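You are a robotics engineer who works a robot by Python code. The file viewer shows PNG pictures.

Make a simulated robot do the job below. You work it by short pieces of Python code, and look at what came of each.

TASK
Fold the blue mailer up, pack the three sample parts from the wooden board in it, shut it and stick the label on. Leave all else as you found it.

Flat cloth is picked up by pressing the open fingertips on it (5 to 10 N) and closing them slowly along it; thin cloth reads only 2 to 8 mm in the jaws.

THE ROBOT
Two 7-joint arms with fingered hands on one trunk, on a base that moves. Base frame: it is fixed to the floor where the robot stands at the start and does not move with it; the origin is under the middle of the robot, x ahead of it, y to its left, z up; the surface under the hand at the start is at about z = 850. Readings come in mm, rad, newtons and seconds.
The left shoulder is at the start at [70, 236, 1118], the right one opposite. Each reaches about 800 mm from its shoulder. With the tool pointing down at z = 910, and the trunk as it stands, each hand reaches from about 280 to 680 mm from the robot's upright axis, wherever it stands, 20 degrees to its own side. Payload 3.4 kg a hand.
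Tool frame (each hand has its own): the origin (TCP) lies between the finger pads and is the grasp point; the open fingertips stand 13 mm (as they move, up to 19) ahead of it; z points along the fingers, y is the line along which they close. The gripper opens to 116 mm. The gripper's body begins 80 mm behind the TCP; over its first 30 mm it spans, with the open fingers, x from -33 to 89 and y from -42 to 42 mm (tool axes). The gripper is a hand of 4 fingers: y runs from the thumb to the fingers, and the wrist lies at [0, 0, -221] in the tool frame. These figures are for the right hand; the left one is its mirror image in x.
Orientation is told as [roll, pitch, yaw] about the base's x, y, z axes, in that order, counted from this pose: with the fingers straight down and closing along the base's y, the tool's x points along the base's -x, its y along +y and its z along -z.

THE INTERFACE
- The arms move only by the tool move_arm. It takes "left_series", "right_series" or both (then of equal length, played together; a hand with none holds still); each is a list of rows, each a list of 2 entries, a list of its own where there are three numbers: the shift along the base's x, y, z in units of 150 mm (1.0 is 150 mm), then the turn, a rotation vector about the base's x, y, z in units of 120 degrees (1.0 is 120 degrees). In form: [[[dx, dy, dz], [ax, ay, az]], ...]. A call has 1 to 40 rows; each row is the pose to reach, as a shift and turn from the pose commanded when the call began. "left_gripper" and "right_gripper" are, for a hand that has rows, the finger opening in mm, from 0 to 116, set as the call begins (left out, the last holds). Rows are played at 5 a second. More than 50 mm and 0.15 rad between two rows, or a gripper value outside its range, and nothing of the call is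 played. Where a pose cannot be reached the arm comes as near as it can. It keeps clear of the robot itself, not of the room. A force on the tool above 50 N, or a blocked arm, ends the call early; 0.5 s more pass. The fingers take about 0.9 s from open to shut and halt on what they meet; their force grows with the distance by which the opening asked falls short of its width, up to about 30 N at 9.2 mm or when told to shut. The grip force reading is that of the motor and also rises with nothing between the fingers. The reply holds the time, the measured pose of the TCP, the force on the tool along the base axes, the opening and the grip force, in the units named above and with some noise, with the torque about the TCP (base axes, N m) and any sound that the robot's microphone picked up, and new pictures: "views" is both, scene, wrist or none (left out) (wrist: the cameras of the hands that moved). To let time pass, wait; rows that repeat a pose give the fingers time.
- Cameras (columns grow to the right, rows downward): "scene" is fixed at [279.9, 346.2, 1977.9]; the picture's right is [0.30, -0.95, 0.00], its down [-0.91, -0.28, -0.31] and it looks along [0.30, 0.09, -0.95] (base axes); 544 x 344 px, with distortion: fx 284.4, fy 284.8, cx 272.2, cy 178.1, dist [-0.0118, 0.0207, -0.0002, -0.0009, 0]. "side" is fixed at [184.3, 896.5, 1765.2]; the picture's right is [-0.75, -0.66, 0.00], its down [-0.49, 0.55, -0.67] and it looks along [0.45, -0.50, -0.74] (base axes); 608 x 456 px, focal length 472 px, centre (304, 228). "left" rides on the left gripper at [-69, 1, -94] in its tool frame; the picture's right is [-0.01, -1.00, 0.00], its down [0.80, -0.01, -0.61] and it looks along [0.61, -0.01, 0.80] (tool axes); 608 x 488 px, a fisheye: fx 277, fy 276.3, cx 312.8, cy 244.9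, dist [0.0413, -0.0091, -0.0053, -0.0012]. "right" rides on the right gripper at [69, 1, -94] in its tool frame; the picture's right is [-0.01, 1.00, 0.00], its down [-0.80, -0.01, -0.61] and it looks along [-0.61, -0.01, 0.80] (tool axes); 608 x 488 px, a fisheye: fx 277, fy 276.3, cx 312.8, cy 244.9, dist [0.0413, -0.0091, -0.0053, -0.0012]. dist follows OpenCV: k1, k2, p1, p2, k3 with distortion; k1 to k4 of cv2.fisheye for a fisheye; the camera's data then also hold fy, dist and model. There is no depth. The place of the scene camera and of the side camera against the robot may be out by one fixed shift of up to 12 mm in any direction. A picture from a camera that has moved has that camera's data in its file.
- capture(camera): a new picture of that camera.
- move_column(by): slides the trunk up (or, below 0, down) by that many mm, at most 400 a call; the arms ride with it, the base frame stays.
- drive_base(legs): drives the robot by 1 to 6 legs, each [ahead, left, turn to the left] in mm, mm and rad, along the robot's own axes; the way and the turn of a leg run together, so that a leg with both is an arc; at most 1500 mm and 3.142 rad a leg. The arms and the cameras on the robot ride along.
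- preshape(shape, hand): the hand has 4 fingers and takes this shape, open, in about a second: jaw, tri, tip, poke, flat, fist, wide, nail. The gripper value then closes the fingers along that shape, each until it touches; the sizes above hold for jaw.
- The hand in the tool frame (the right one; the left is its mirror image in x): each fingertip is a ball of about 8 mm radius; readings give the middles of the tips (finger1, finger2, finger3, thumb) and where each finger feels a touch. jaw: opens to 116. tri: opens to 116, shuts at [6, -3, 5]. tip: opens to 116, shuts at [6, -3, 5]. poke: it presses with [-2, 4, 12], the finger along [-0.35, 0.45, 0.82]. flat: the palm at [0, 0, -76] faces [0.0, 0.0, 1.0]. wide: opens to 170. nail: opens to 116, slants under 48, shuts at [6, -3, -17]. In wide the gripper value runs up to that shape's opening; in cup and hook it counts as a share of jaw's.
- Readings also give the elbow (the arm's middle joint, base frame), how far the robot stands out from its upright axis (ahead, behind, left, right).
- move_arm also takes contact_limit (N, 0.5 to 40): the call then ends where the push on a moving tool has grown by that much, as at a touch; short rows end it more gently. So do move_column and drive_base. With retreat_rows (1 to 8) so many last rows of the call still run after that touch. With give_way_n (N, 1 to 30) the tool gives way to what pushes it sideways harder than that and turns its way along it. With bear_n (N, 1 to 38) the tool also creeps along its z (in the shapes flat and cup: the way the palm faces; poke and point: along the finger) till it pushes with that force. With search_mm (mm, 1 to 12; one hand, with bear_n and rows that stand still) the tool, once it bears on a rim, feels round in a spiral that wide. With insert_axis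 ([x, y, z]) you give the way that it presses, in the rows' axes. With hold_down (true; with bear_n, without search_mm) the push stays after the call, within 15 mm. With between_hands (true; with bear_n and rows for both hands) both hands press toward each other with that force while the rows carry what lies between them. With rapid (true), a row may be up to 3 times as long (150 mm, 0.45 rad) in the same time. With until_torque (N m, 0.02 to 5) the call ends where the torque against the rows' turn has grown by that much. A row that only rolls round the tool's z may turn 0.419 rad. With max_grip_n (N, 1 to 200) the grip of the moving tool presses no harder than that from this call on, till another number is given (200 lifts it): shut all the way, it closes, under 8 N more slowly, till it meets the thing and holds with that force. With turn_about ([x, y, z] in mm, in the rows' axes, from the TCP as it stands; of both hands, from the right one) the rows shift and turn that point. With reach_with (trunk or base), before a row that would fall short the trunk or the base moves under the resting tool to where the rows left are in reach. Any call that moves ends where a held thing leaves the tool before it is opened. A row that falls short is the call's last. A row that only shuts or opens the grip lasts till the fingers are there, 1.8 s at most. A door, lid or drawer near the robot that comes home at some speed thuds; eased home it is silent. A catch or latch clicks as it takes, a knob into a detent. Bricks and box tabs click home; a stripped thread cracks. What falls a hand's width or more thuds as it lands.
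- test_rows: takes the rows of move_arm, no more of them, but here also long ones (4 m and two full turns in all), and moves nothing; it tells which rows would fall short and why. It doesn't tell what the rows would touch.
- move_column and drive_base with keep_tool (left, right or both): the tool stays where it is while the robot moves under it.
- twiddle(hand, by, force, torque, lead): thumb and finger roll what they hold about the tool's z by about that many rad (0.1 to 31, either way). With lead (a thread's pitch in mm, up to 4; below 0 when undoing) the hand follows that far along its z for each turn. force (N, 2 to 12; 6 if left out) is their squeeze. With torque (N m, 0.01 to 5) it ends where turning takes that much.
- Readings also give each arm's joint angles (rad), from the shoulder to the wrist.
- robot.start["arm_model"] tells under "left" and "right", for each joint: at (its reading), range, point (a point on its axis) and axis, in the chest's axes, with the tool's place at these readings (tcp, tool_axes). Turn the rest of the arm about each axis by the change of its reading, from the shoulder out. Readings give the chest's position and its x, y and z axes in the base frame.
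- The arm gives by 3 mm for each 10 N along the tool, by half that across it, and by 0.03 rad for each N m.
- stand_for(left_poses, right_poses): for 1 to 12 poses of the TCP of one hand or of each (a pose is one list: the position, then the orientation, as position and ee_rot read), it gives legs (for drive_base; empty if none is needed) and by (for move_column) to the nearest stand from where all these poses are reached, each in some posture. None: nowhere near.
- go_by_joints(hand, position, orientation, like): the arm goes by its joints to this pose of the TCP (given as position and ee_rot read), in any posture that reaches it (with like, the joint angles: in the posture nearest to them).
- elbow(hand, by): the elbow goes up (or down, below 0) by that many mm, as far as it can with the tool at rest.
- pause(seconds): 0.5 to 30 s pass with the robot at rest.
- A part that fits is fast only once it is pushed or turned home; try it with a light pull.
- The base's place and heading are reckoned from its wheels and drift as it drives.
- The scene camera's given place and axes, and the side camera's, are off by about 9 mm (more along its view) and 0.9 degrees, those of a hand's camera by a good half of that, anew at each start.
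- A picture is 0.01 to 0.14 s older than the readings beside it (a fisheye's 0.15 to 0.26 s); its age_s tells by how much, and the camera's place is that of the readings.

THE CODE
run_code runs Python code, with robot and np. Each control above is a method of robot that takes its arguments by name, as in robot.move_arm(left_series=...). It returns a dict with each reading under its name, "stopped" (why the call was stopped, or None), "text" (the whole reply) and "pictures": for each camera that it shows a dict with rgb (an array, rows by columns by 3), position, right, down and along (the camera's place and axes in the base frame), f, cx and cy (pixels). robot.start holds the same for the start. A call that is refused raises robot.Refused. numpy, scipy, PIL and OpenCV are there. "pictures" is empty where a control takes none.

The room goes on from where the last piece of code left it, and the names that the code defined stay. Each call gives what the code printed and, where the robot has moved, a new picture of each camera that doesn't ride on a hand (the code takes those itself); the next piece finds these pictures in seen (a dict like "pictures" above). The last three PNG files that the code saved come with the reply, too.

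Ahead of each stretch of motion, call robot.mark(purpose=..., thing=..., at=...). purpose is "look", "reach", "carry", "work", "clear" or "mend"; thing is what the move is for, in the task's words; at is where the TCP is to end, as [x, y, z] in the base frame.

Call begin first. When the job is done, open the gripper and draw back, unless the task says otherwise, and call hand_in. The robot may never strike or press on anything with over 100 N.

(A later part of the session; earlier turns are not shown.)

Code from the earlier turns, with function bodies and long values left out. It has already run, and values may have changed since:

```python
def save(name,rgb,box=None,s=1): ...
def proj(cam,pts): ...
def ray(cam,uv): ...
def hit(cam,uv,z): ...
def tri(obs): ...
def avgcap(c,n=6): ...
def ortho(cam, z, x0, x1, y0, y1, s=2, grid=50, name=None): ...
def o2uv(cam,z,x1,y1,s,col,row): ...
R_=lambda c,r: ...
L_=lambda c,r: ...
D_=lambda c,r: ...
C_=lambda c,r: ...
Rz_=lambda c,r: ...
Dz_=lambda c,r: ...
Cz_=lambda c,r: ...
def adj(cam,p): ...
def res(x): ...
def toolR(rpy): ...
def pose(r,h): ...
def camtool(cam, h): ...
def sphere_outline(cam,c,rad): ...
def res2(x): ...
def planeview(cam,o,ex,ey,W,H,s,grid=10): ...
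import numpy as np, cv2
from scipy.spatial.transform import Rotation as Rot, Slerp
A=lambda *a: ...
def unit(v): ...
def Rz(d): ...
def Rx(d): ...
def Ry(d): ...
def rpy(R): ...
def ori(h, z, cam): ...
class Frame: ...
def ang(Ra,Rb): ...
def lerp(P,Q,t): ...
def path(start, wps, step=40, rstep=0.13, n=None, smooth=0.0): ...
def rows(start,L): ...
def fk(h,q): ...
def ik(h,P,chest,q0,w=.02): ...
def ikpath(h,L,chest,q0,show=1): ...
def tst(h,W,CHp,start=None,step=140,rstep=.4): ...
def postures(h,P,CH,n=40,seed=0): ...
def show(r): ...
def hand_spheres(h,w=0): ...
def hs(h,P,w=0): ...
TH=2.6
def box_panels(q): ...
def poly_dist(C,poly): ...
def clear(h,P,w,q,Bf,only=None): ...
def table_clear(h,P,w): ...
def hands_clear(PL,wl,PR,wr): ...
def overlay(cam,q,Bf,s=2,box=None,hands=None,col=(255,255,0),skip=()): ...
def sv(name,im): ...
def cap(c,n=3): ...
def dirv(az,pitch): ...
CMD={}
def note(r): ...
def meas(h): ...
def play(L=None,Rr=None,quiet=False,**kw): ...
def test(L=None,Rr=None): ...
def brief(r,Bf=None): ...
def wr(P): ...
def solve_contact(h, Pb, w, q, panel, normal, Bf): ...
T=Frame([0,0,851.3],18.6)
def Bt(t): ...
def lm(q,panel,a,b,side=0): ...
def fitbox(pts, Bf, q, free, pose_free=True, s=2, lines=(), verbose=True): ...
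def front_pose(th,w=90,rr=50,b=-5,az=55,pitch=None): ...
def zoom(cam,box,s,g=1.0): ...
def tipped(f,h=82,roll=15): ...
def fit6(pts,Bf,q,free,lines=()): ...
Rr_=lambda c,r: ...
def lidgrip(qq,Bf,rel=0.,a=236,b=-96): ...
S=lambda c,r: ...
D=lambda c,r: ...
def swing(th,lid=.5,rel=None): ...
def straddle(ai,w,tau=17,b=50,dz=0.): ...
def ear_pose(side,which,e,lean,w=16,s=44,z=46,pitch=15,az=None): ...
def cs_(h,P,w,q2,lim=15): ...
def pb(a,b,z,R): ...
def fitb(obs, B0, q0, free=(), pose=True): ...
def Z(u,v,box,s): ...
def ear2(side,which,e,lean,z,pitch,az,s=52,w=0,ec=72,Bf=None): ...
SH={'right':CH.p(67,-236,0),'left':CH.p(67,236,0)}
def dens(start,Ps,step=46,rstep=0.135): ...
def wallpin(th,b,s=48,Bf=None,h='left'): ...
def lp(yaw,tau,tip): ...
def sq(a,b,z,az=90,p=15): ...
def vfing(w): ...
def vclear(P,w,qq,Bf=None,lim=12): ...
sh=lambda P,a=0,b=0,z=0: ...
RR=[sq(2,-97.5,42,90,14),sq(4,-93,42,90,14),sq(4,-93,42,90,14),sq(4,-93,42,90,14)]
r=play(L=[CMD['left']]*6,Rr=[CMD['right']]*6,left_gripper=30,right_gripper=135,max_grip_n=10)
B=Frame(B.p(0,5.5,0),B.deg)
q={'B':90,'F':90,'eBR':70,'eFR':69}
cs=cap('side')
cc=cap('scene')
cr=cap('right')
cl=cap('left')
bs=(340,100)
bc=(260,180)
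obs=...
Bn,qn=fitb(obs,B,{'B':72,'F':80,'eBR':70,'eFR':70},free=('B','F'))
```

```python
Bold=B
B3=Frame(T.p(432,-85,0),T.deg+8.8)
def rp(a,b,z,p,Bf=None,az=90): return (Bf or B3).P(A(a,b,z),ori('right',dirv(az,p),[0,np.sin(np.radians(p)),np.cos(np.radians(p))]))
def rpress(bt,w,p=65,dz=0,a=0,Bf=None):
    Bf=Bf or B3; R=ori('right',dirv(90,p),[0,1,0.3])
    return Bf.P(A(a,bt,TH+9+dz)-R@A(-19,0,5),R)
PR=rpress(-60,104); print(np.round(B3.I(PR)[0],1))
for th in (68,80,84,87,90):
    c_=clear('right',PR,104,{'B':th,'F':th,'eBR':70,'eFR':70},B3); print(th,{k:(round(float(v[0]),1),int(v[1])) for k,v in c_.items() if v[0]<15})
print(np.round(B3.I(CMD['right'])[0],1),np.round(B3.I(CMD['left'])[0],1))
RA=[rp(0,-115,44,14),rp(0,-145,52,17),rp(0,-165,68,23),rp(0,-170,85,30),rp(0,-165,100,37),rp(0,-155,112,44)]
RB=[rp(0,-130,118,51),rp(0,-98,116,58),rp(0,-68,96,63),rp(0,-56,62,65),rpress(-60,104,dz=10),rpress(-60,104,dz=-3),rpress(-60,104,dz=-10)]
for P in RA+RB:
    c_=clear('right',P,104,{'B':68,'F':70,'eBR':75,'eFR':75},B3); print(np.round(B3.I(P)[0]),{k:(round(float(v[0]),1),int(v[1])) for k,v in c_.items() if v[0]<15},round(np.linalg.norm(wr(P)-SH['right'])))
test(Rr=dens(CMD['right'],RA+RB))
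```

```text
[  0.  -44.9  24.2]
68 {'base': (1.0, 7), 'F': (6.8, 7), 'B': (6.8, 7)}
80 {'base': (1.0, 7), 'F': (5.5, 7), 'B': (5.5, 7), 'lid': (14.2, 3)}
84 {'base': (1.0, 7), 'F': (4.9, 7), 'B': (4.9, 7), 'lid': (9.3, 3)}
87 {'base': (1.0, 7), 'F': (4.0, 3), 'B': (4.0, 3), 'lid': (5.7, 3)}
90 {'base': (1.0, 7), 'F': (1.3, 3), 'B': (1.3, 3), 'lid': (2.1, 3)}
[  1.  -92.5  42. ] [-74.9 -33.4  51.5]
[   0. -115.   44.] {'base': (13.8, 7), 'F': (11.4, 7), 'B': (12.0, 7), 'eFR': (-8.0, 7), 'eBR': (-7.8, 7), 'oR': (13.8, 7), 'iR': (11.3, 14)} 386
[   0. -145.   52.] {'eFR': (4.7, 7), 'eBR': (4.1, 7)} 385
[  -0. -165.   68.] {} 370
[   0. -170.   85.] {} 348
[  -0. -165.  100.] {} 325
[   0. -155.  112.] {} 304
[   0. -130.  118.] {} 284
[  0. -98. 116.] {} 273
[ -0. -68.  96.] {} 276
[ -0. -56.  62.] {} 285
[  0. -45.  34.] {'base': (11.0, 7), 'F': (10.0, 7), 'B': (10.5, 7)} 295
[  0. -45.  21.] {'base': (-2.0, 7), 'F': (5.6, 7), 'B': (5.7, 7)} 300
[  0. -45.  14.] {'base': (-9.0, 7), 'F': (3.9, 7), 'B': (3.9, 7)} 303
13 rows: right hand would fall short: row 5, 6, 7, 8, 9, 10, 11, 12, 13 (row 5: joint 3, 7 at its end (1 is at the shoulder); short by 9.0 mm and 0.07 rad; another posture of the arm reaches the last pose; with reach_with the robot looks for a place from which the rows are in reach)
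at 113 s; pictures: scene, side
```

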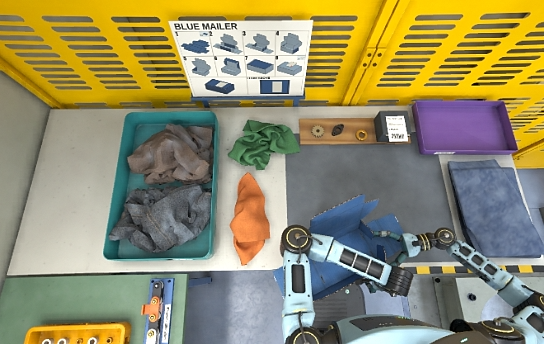

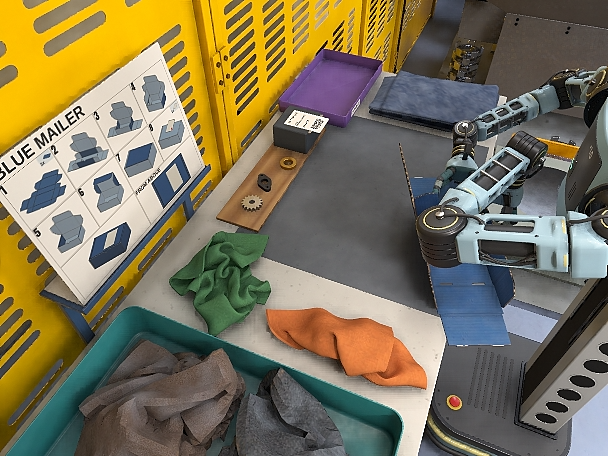

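```python
Rv=ori('right',A(0,0,-1),[-1,0,0])
def rv(a,b,z,Bf=None): return (Bf or B3).P(A(a,b,z),Rv)
Rs=CMD['right'][1]; Rend_=rv(0,0,0)[1]
def ro(s): return lerp((np.zeros(3),Rs),(np.zeros(3),Rend_),s)[1]
pp=[(0,-118,46,0),(0,-145,58,.04),(0,-165,74,.11),(0,-178,90,.18),(0,-182,104,.25),(0,-182,114,.32),(0,-180,122,.39),
    (0,-178,126,.46),(0,-174,128,.53),(0,-170,128,.60),(0,-165,126,.67),
    (0,-155,124,.74),(-1,-138,120,.81),(-2,-112,116,.88),(-3,-80,110,.95),(-4,-52,92,1),(-4,-44,58,1),(-4,-44,28,1),(-4,-44,13,1),(-4,-44,6,1)]
RA=[(B3.p(a,b,z),ro(s)) for a,b,z,s in pp]
for i,P in enumerate(RA):
    w=max(64,106-6*i)
    c_=clear('right',P,w,{'B':68,'F':70,'eBR':75,'eFR':75},B3); print(i,np.round(B3.I(P)[0]),{k:(round(float(v[0]),1),int(v[1])) for k,v in c_.items() if v[0]<12},round(np.linalg.norm(wr(P)-SH['right'])),round(float(table_clear('right',P,w)[0])),hands_clear(sh(CMD['left'],-10,-25,0),2,P,w))
print(len(dens(CMD['right'],RA)))
test(Rr=RA)
```

```text
0 [  -0. -118.   46.] {'F': (11.9, 7), 'eFR': (-7.7, 7), 'eBR': (-7.9, 7)} 386 16 15.2
1 [   0. -145.   58.] {'eFR': (7.3, 7), 'eBR': (-0.2, 7)} 389 28 42.0
2 [  -0. -165.   74.] {} 389 41 65.4
3 [   0. -178.   90.] {} 386 55 82.5
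4 [  -0. -182.  104.] {} 380 68 88.7
5 [  -0. -182.  114.] {} 373 77 88.6
6 [   0. -180.  122.] {} 365 86 87.8
7 [   0. -178.  126.] {} 358 91 80.0
8 [  -0. -174.  128.] {} 349 94 72.2
9 [   0. -170.  128.] {} 340 96 64.7
10 [  -0. -165.  126.] {} 330 96 57.3
11 [   0. -155.  124.] {} 318 97 48.4
12 [  -1. -138.  120.] {} 307 96 30.7
13 [  -2. -112.  116.] {} 298 96 7.8
14 [ -3. -80. 110.] {} 297 94 -20.4
15 [ -4. -52.  92.] {} 304 79 -35.8
16 [ -4. -44.  58.] {} 312 45 -19.9
17 [ -4. -44.  28.] {} 319 15 -18.9
18 [ -4. -44.  13.] {'base': (-2.6, 7)} 324 0 -15.3
19 [ -4. -44.   6.] {'base': (-9.0, 7)} 326 -7 -14.8
33
20 rows: right hand would fall short: row 16, 17, 18, 19, 20 (row 16: the arm would meet the other arm; short by 32.0 mm and 0.087 rad; another posture of the arm reaches the last pose; with reach_with the robot looks for a place from which the rows are in reach)
at 113 s; pictures: scene, side
```

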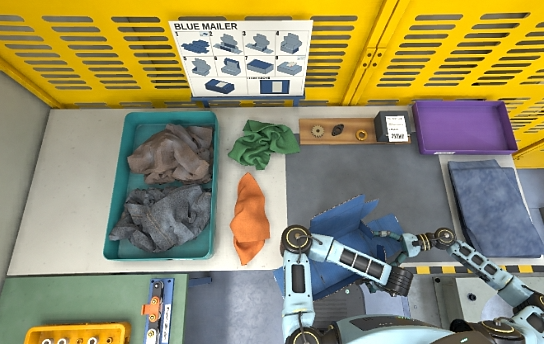

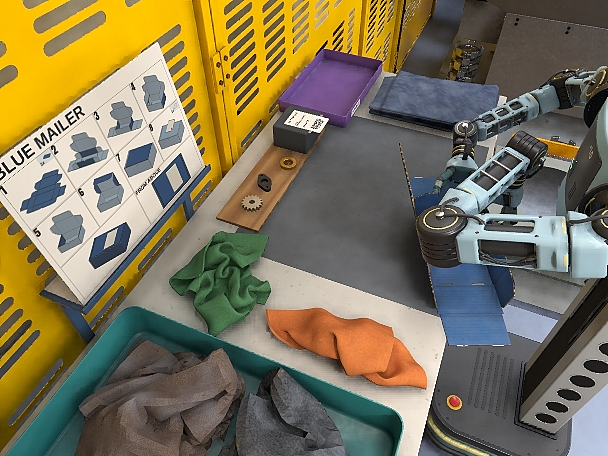

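```python
robot.mark(purpose='mend',thing='blue mailer (pinch the front wall, square it up)',at=[float(v) for v in CMD['left'][0]])
RR=dens(CMD['right'],RA[:7],rstep=0.148); print(len(RR))
r=play(L=[CMD['left']]*len(RR),Rr=RR,left_gripper=0,right_gripper=64,max_grip_n=200)
print(r['right_fingertips'])
Bx=Frame(Bold.p(8,14,0),Bold.deg)
q={'B':68,'F':72,'eBR':75,'eFR':72}
cs=cap('side'); cc=cap('scene'); cr=cap('right'); cl=cap('left')
sv('a.png',overlay(cc,q,Bx,6,box=(260,180,460,320)))
sv('b.png',overlay(cs,q,Bx,4,box=(340,100,608,380)))
```

```text
7
t 114.0 stopped: stopped in row 3 (right hand): the held thing left the tool; the commanded pose is now the measured one ["left joints allow a turn about the tool's z of: [5.236, -0.873]", "right joints allow a turn about the tool's z of: [0.175, -6.283]", 'stopped in row 3 (right hand): the held thing left the tool; the commanded pose is now the measured one']
  left box pos [-71.9 -39.2  49.2] err [0. 0. 0.] 0.0 F [-0.1  0.5 -0.6] T [-0.02  0.03  0.01] w 6.5 g 0.1
  right box pos [   3.8 -124.8   48.7] err [0. 0. 0.] 0.0 F [-0.1  1.1 -0.2] T [0.01 0.03 0.01] w 24.1 g 29.5
[[18.4, -1.2, -6.7], [-19.2, 5.9, -1.9], [-19.2, -4.6, -2.0], [18.3, -12.3, -1.3]]
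at 115 s; pictures: scene, side, a.png, b.png
```

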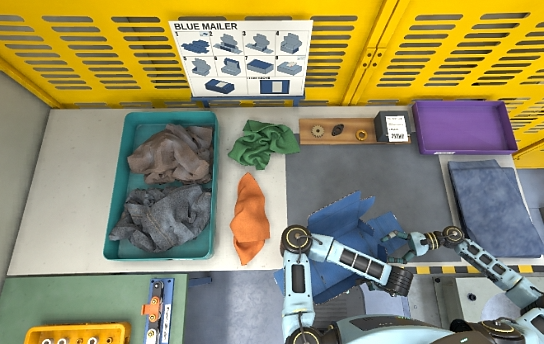

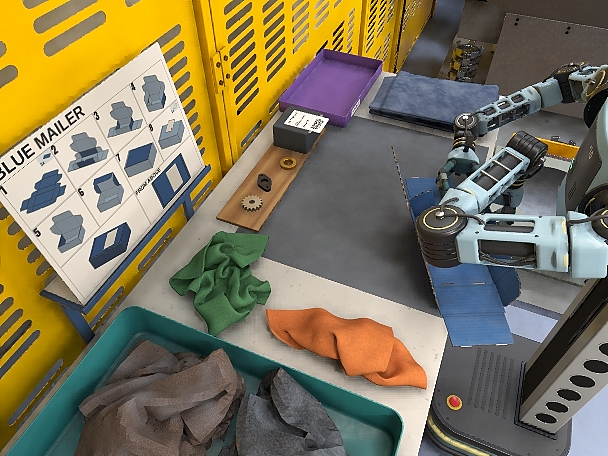

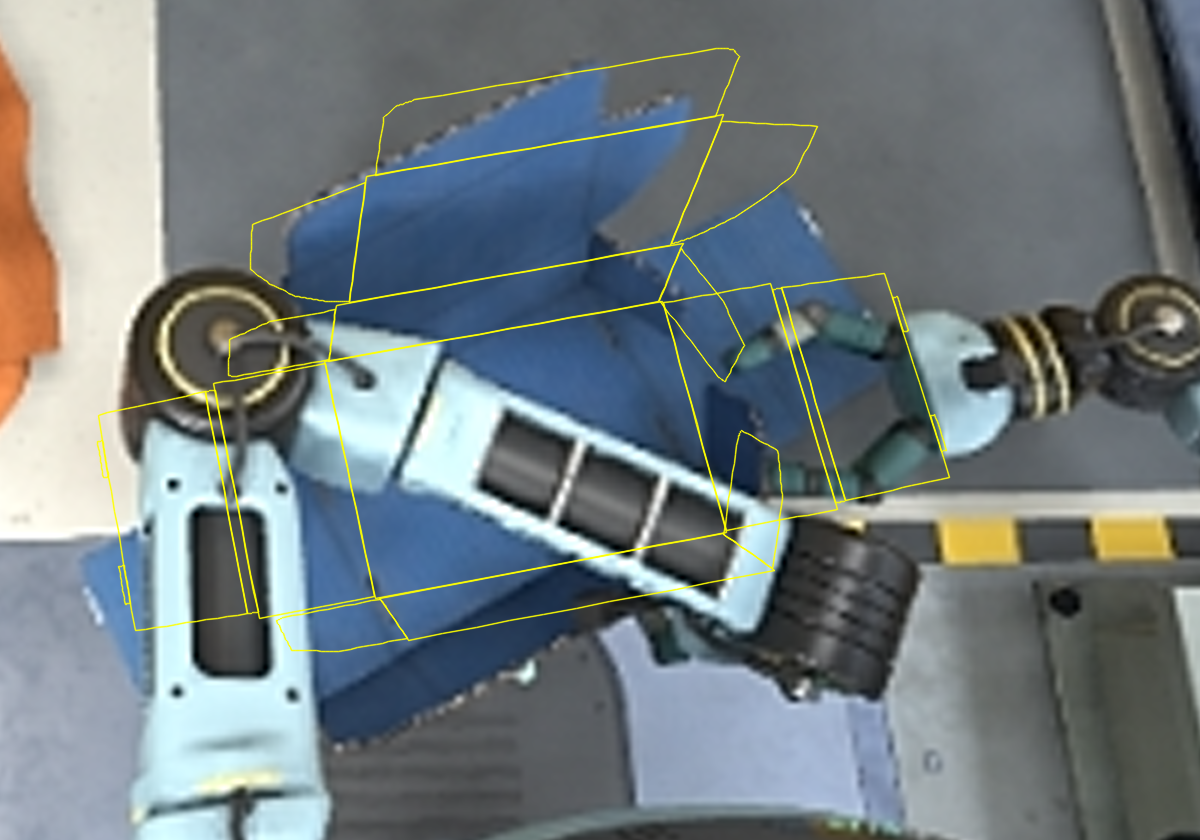

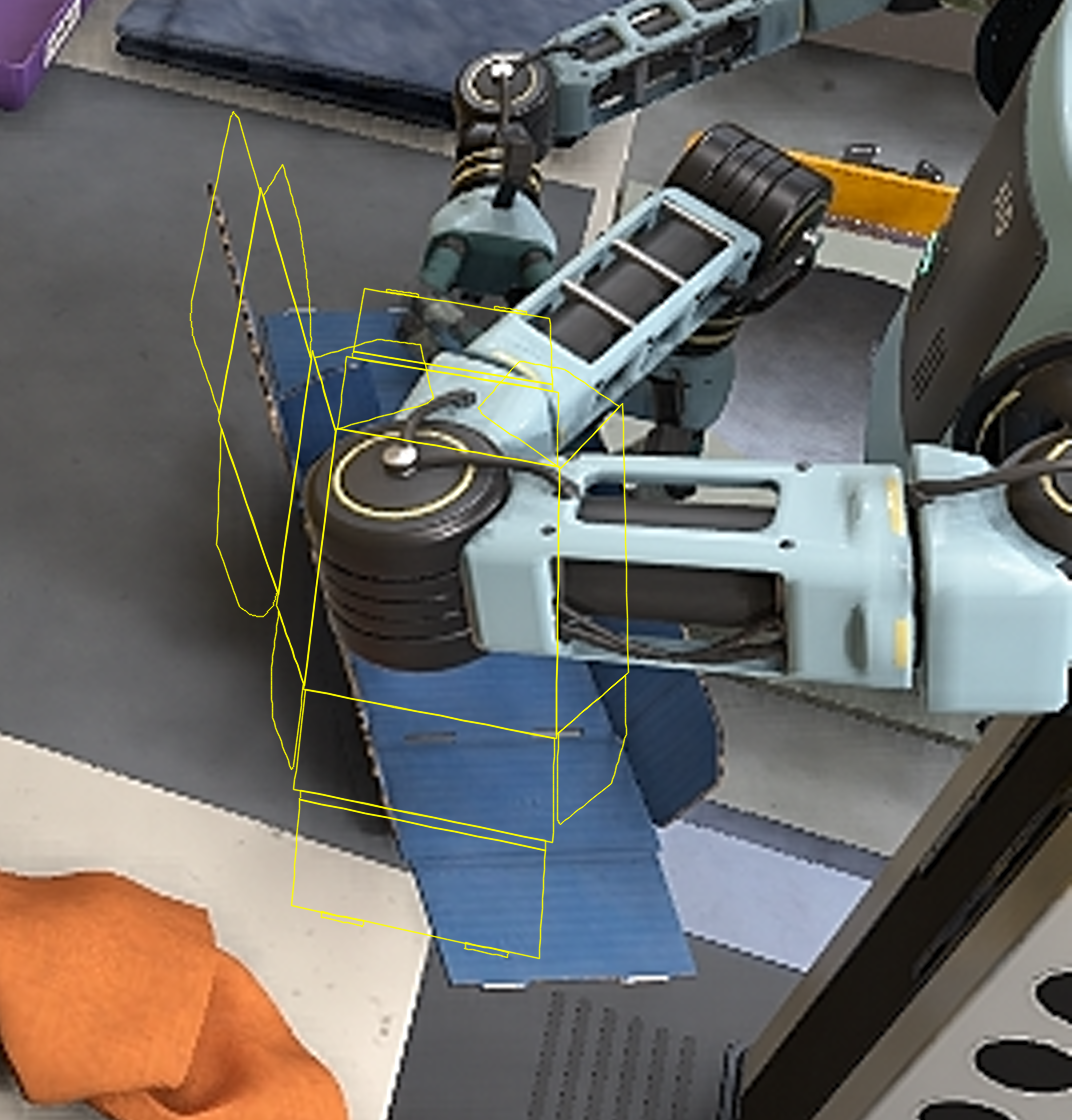

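```python
print(r['text'][:900])
cs=cap('side'); cc=cap('scene'); cr=cap('right'); cl=cap('left')
sv('a.png',zoom(cl,(0,0,608,488),1.6,0.8)); sv('b.png',zoom(cr,(0,0,608,488),1.6,0.8)); sv('c.png',zoom(cc,(260,180,460,320),6,0.8))
```

```text
time: 114.0
left_position: [385.4, -6.7, 900.5]
left_ee_rot: [-0.069, 0.0, 2.038]
left_contact_force: [-0.3, 0.4, -0.6]
left_torque: [-0.03, 0.02, 0.01]
left_width: 6.5
left_grip_force: 0.1
left_shape: jaw
left_fingertips: [[-18.9, 13.3, 5.3], [18.7, 11.5, 4.5], [18.4, -23.5, 4.5], [-18.9, -7.6, 5.2]]
left_joint angles: [1.218, 0.113, -1.613, 2.15, -1.97, 1.731, 2.157]
left_elbow: [380.8, 290.5, 1095.3]
right_position: [492.0, -47.9, 900.0]
right_ee_rot: [0.04, 1.319, -1.05]
right_contact_force: [-0.6, 0.9, -0.2]
right_torque: [0.0, 0.03, 0.01]
right_width: 24.1
right_grip_force: 29.5
right_shape: wide
right_fingertips: [[18.4, -1.2, -6.7], [-19.2, 5.9, -1.9], [-19.2, -4.6, -2.0], [18.3, -12.3, -1.3]]
right_joint angles: [0.232, 1.168, -0.806, 1.906, -0.681, 1.028, 2.878]
right_elbow: [410.5, -459.1, 1071.4]
left joints allow a turn about the tool's z of: [5.236, -0.873]
right joints all
at 115 s; pictures: a.png, b.png, c.png
```

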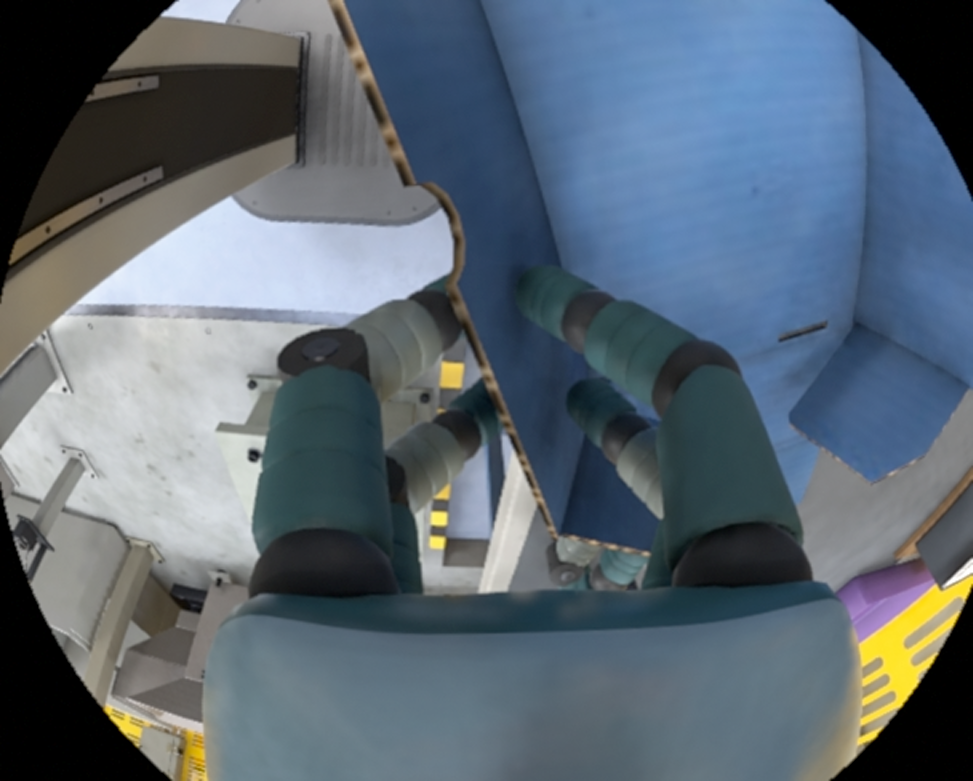

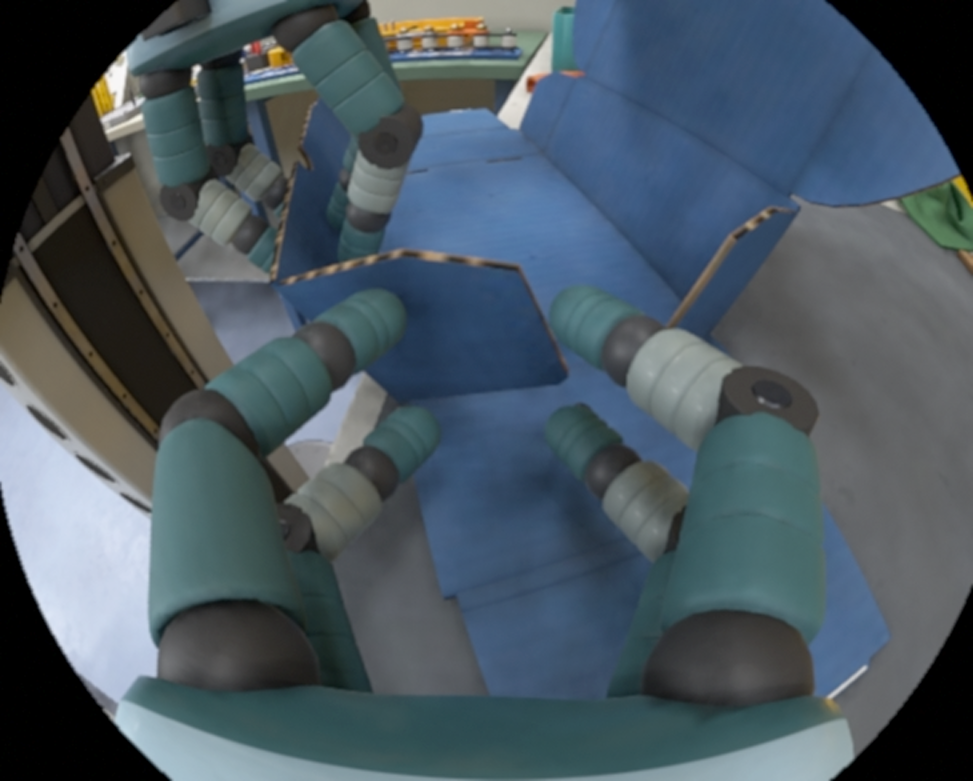

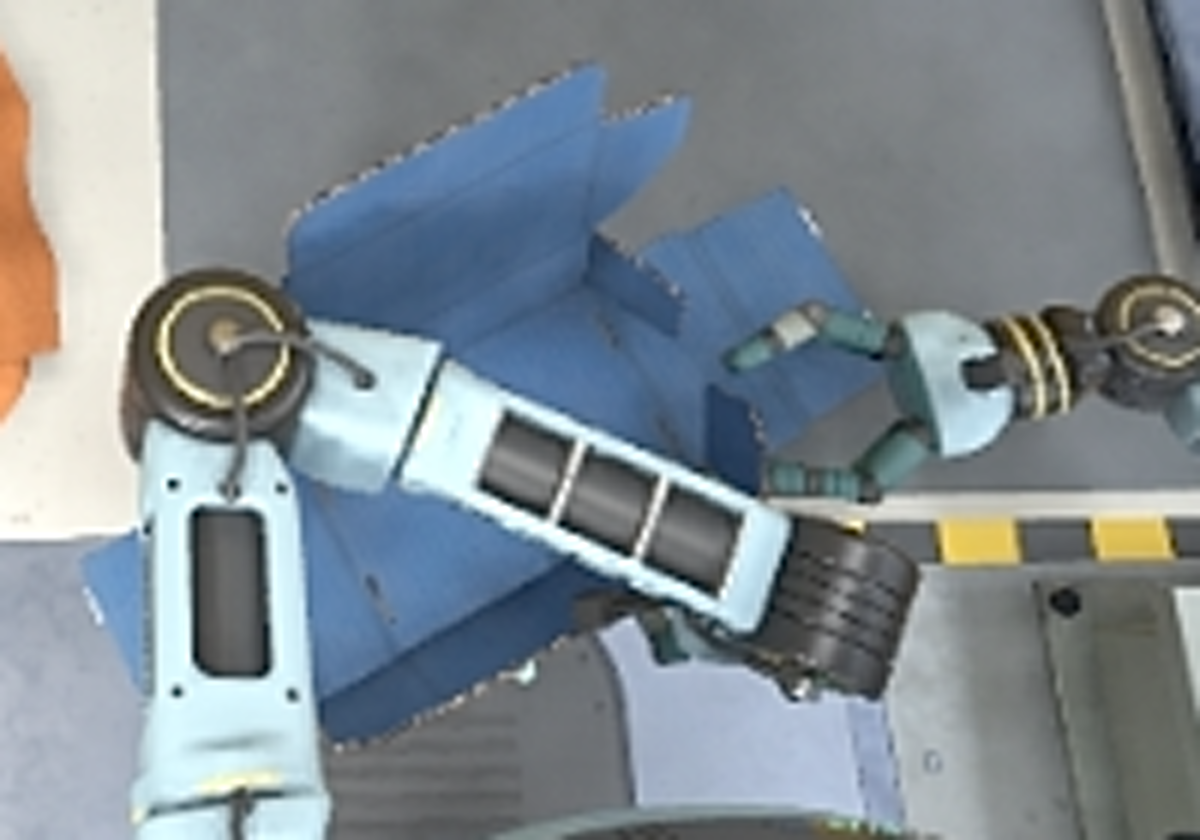

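```python
RR=dens(CMD['right'],RA[1:7],rstep=0.148); print(len(RR))
r=play(L=[CMD['left']]*len(RR),Rr=RR,left_gripper=0)
print(r['left_fingertips'],r['right_fingertips'])
cs=cap('side'); cc=cap('scene'); cr=cap('right'); cl=cap('left')
sv('a.png',zoom(cs,(340,100,608,380),4,0.8))
sv('b.png',zoom(cc,(260,180,460,320),6,0.8))
sv('c.png',zoom(cl,(0,0,608,488),1.6,0.8))
```

```text
6
t 117.0 stopped: None ['left_touch: [[-20.5, 5.0, 3.6], [16.6, -4.3, 0.0], [20.3, -9.2, 3.7], [-18.2, 0.9, 5.2]]', "left joints allow a turn about the tool's z of: [5.236, -0.873]", "right joints allow a turn about the tool's z of: [0.0, -6.109]"]
  left box pos [-72.  -39.7  49.2] err [-0.1 -0.5  0. ] 0.001 F [-0.5 -0.4  0. ] T [ 0.03 -0.03  0.03] w 1.1 g 29.9
  right box pos [   2.  -185.2  122.7] err [-0.9  0.8  0.7] 0.004 F [ 0.4 -0.2 -0.2] T [-0.02  0.    0.02] w 64.6 g 0.0
[[-19.0, 8.3, 4.6], [19.2, 0.0, 0.8], [19.0, -13.6, 1.7], [-18.4, -3.1, 4.1]] [[19.0, 39.8, 4.5], [-19.3, 39.8, 5.0], [-18.7, -39.7, 4.8], [18.1, -39.6, 5.3]]
at 117 s; pictures: scene, side, a.png, b.png, c.png
```

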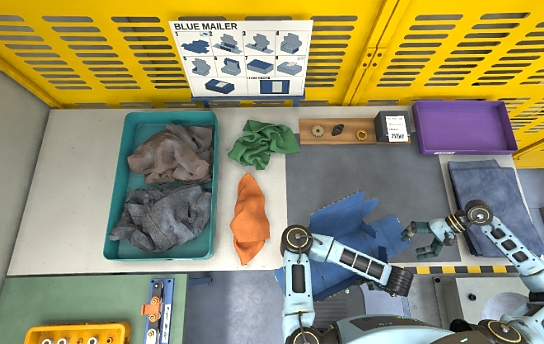

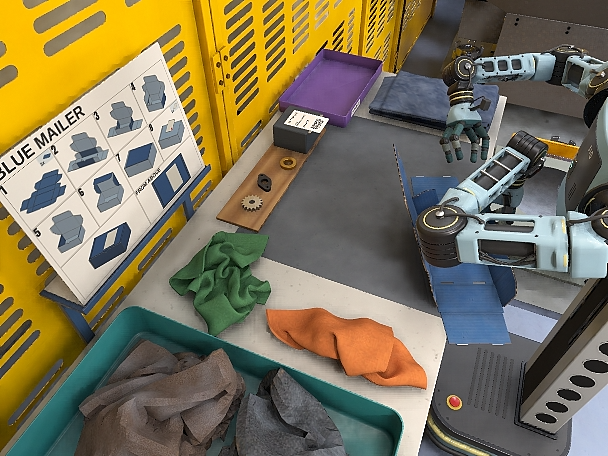

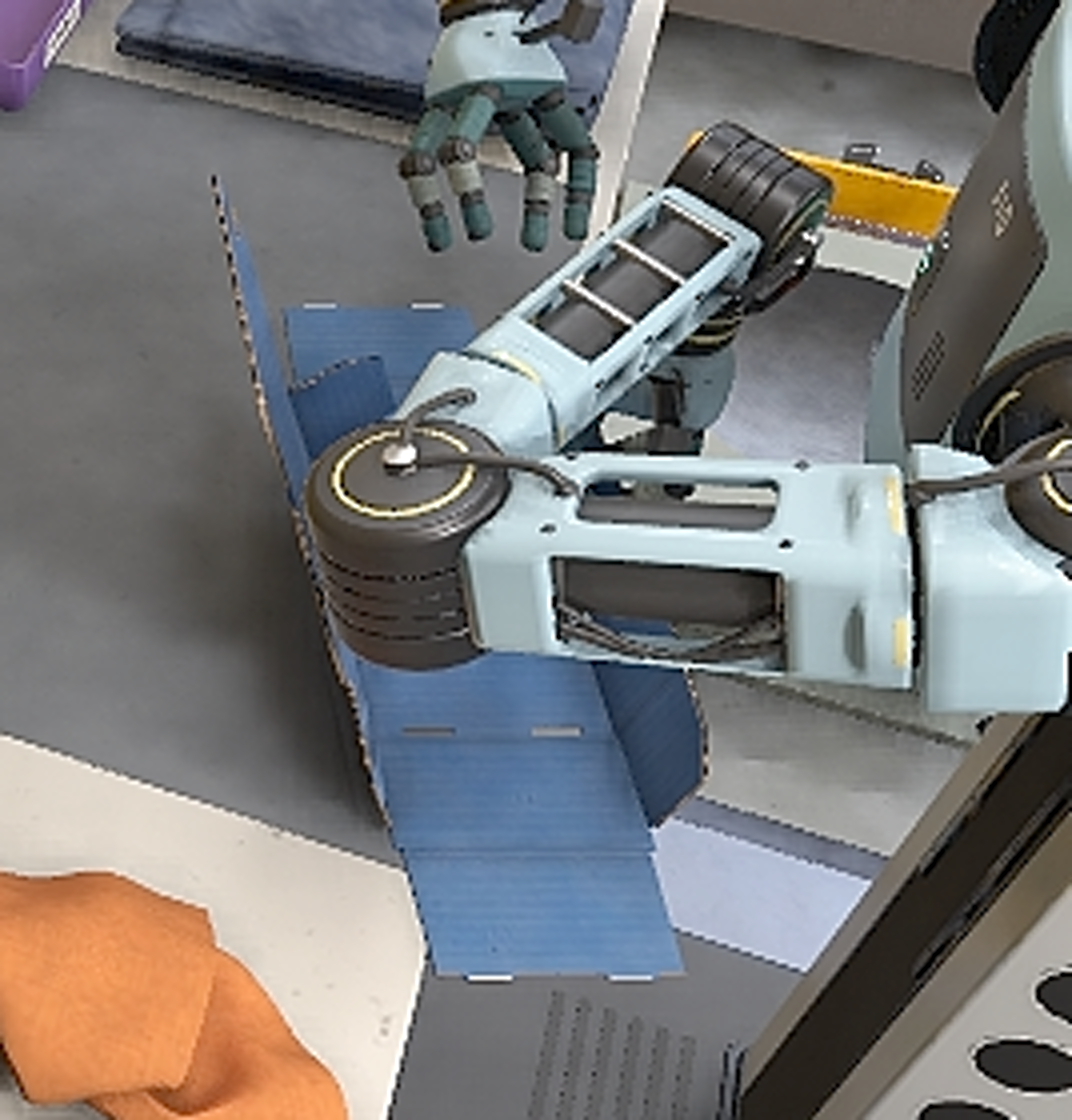

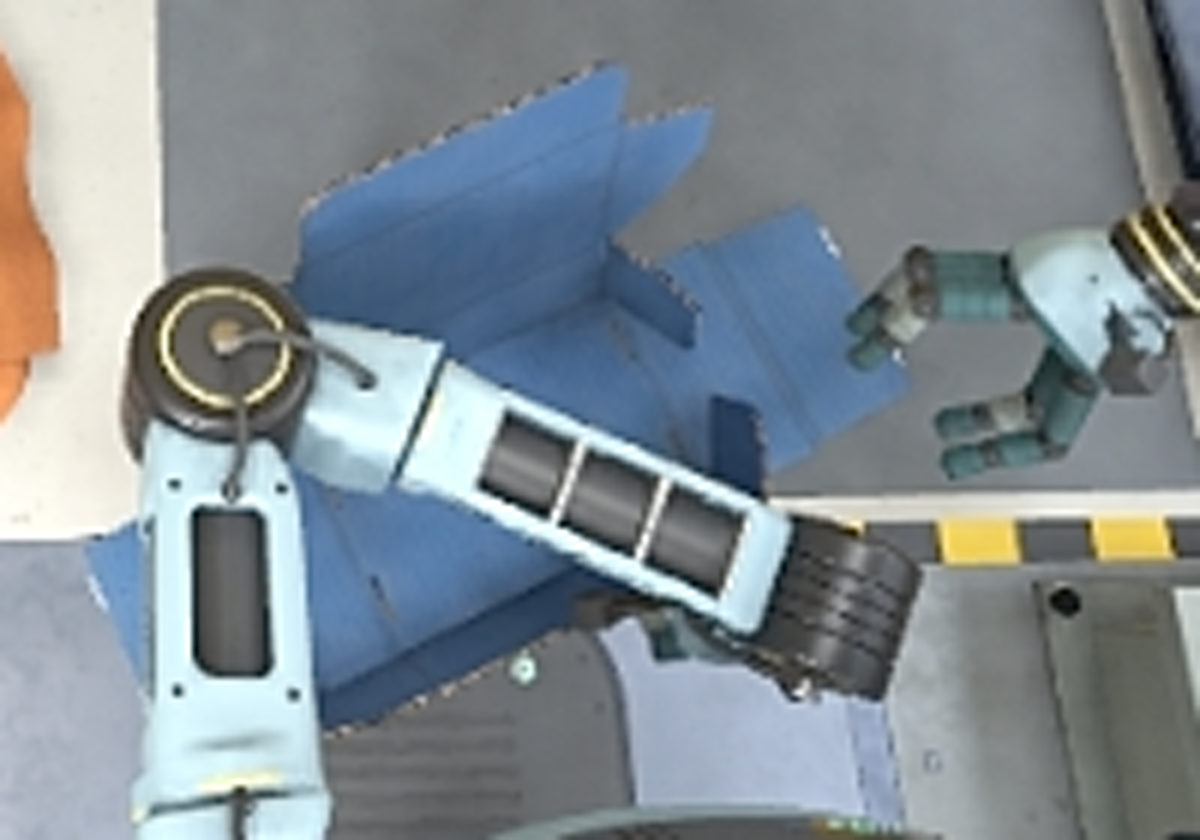

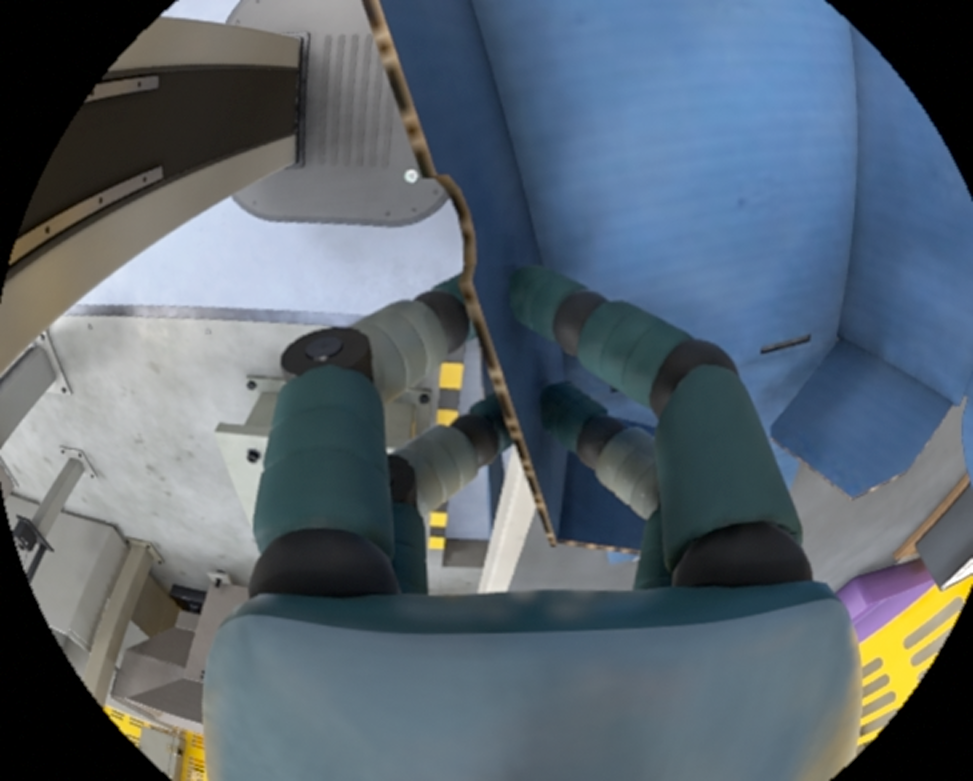

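```python
obs=[(cc,'iL',65.5,263.5,Z(84,541,bc,6),1,1),(cc,'iR',65.5,-263.5,Z(803,204,bc,6),1,1),(cc,'iR',-65.5,-263.5,Z(912,380,bc,6),1,1),(cc,'dR',256,-166,Z(712,107,bc,6),1,0),
(cs,'iL',65.5,263.5,Z(437,974,bs,4),1,1),(cs,'iL',-65.5,263.5,Z(683,973,bs,4),1,1),(cs,'iR',65.5,-263.5,Z(285,309,bs,4),1,1),(cs,'iR',-65.5,-263.5,Z(472,310,bs,4),1,1),(cs,'eFL',-126,177,Z(706,778,bs,4),1,0)]
Bn,qn=fitb(obs,Bn,{'B':72,'F':75,'eBR':70,'eFR':70},free=('B','F'))
REL=Bn.I(CMD['left']); print(np.round(REL[0],1))
LT=[]
for s in (0.15,.45,.8,1):
    Bs=Frame(Bn.o+(B3.o-Bn.o)*s,Bn.deg+(B3.deg-Bn.deg)*s); LT.append(Bs.P(*REL))
RR=RA[7:11]
for a_,b_ in zip(LT,RR): print(hands_clear(a_,2,b_,64))
test(L=LT,Rr=RR)
```

```text
T [421.3 -51.6   0. ] yaw 23.2 {'B': 69.4, 'F': 74.9, 'eBR': 70.0, 'eFR': 70.0} res [-0.1  1.2  0.1 -0.  -0.1  1.2  0.8 -0.6 -0.3 -0.4  0.1 -0.3  0.   0.2 -1.1 -0.2 -0.2  1.1]
[-84.1 -48.5  49.2]
89.8
80.2
71.5
63.8
4 rows: every row is in reach
at 117 s; pictures: scene, side
```

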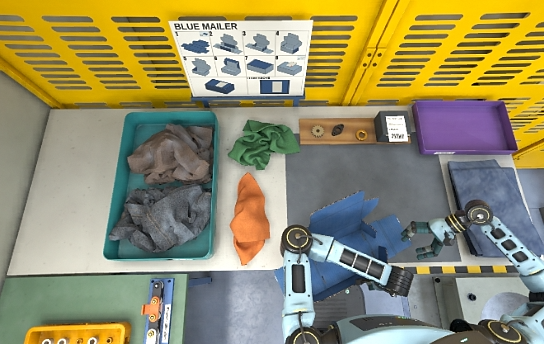

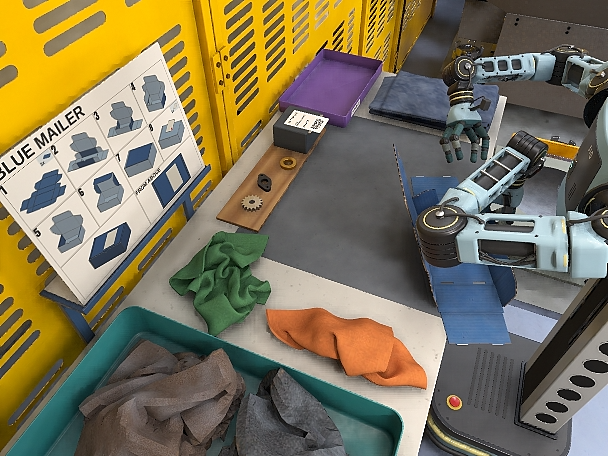

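```python
B=B3
r=play(L=LT,Rr=RR)
L0=CMD['left']
Rl_=ori('left',dirv(-90,20),[-1,0,0]); LE=B.P(A(-130,190,44),Rl_)
def lo(s): return lerp(L0,LE,s)[1]
print(np.degrees(np.linalg.norm(Rot.from_matrix(LE[1]@L0[1].T).as_rotvec())))
LA=[L0,(B.p(-88,-47,68),lo(0.0)),(B.p(-92,-35,96),lo(0.04))]
robot.mark(purpose='clear',thing='blue mailer (let go of the front wall)',at=[float(v) for v in LA[-1][0]])
r=play(L=LA,left_gripper=40)
q={'B':69,'F':70,'eBR':70,'eFR':70}
cs=cap('side'); cc=cap('scene'); cr=cap('right'); cl=cap('left')
sv('a.png',overlay(cc,q,B,6,box=(260,180,460,320)))
sv('b.png',overlay(cs,q,B,4,box=(340,100,608,380)))
sv('c.png',overlay(cr,q,B,1.6))
```

```text
t 118.2 stopped: None ['left_touch: [[-20.2, 6.1, 4.4], [17.1, -3.4, 0.5], [19.4, -8.9, 2.6], [-18.0, 0.4, 5.0]]', "left joints allow a turn about the tool's z of: [5.061, -1.222]", "right joints allow a turn about the tool's z of: [0.0, -5.934]"]
  left box pos [-85.3 -49.   50. ] err [-1.2 -0.5  0.8] 0.011 F [-0.3  0.   1.8] T [ 0.   -0.06  0.1 ] w 1.0 g 30.7
  right box pos [  -0.9 -164.7  126.2] err [-0.9  0.3  0.2] 0.004 F [ 1.  -0.5  0.1] T [-0.01 -0.    0.  ] w 64.6 g 0.0
121.8414466280153
t 120.2 stopped: None ["left joints allow a turn about the tool's z of: [4.189, -1.047]"]
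  left box pos [-93.1 -36.1  97.7] err [-1.1 -1.1  1.7] 0.006 F [-0.3  0.7 -0.5] T [ 0.04 -0.04  0.  ] w 41.0 g 0.1
  right box pos [  -0.8 -164.4  126.6] err [-0.8  0.6  0.6] 0.008 F [-0.8 -0.2  0.1] T [0.   0.01 0.01] w 64.6 g 0.0
at 120 s; pictures: scene, side, a.png, b.png, c.png
```

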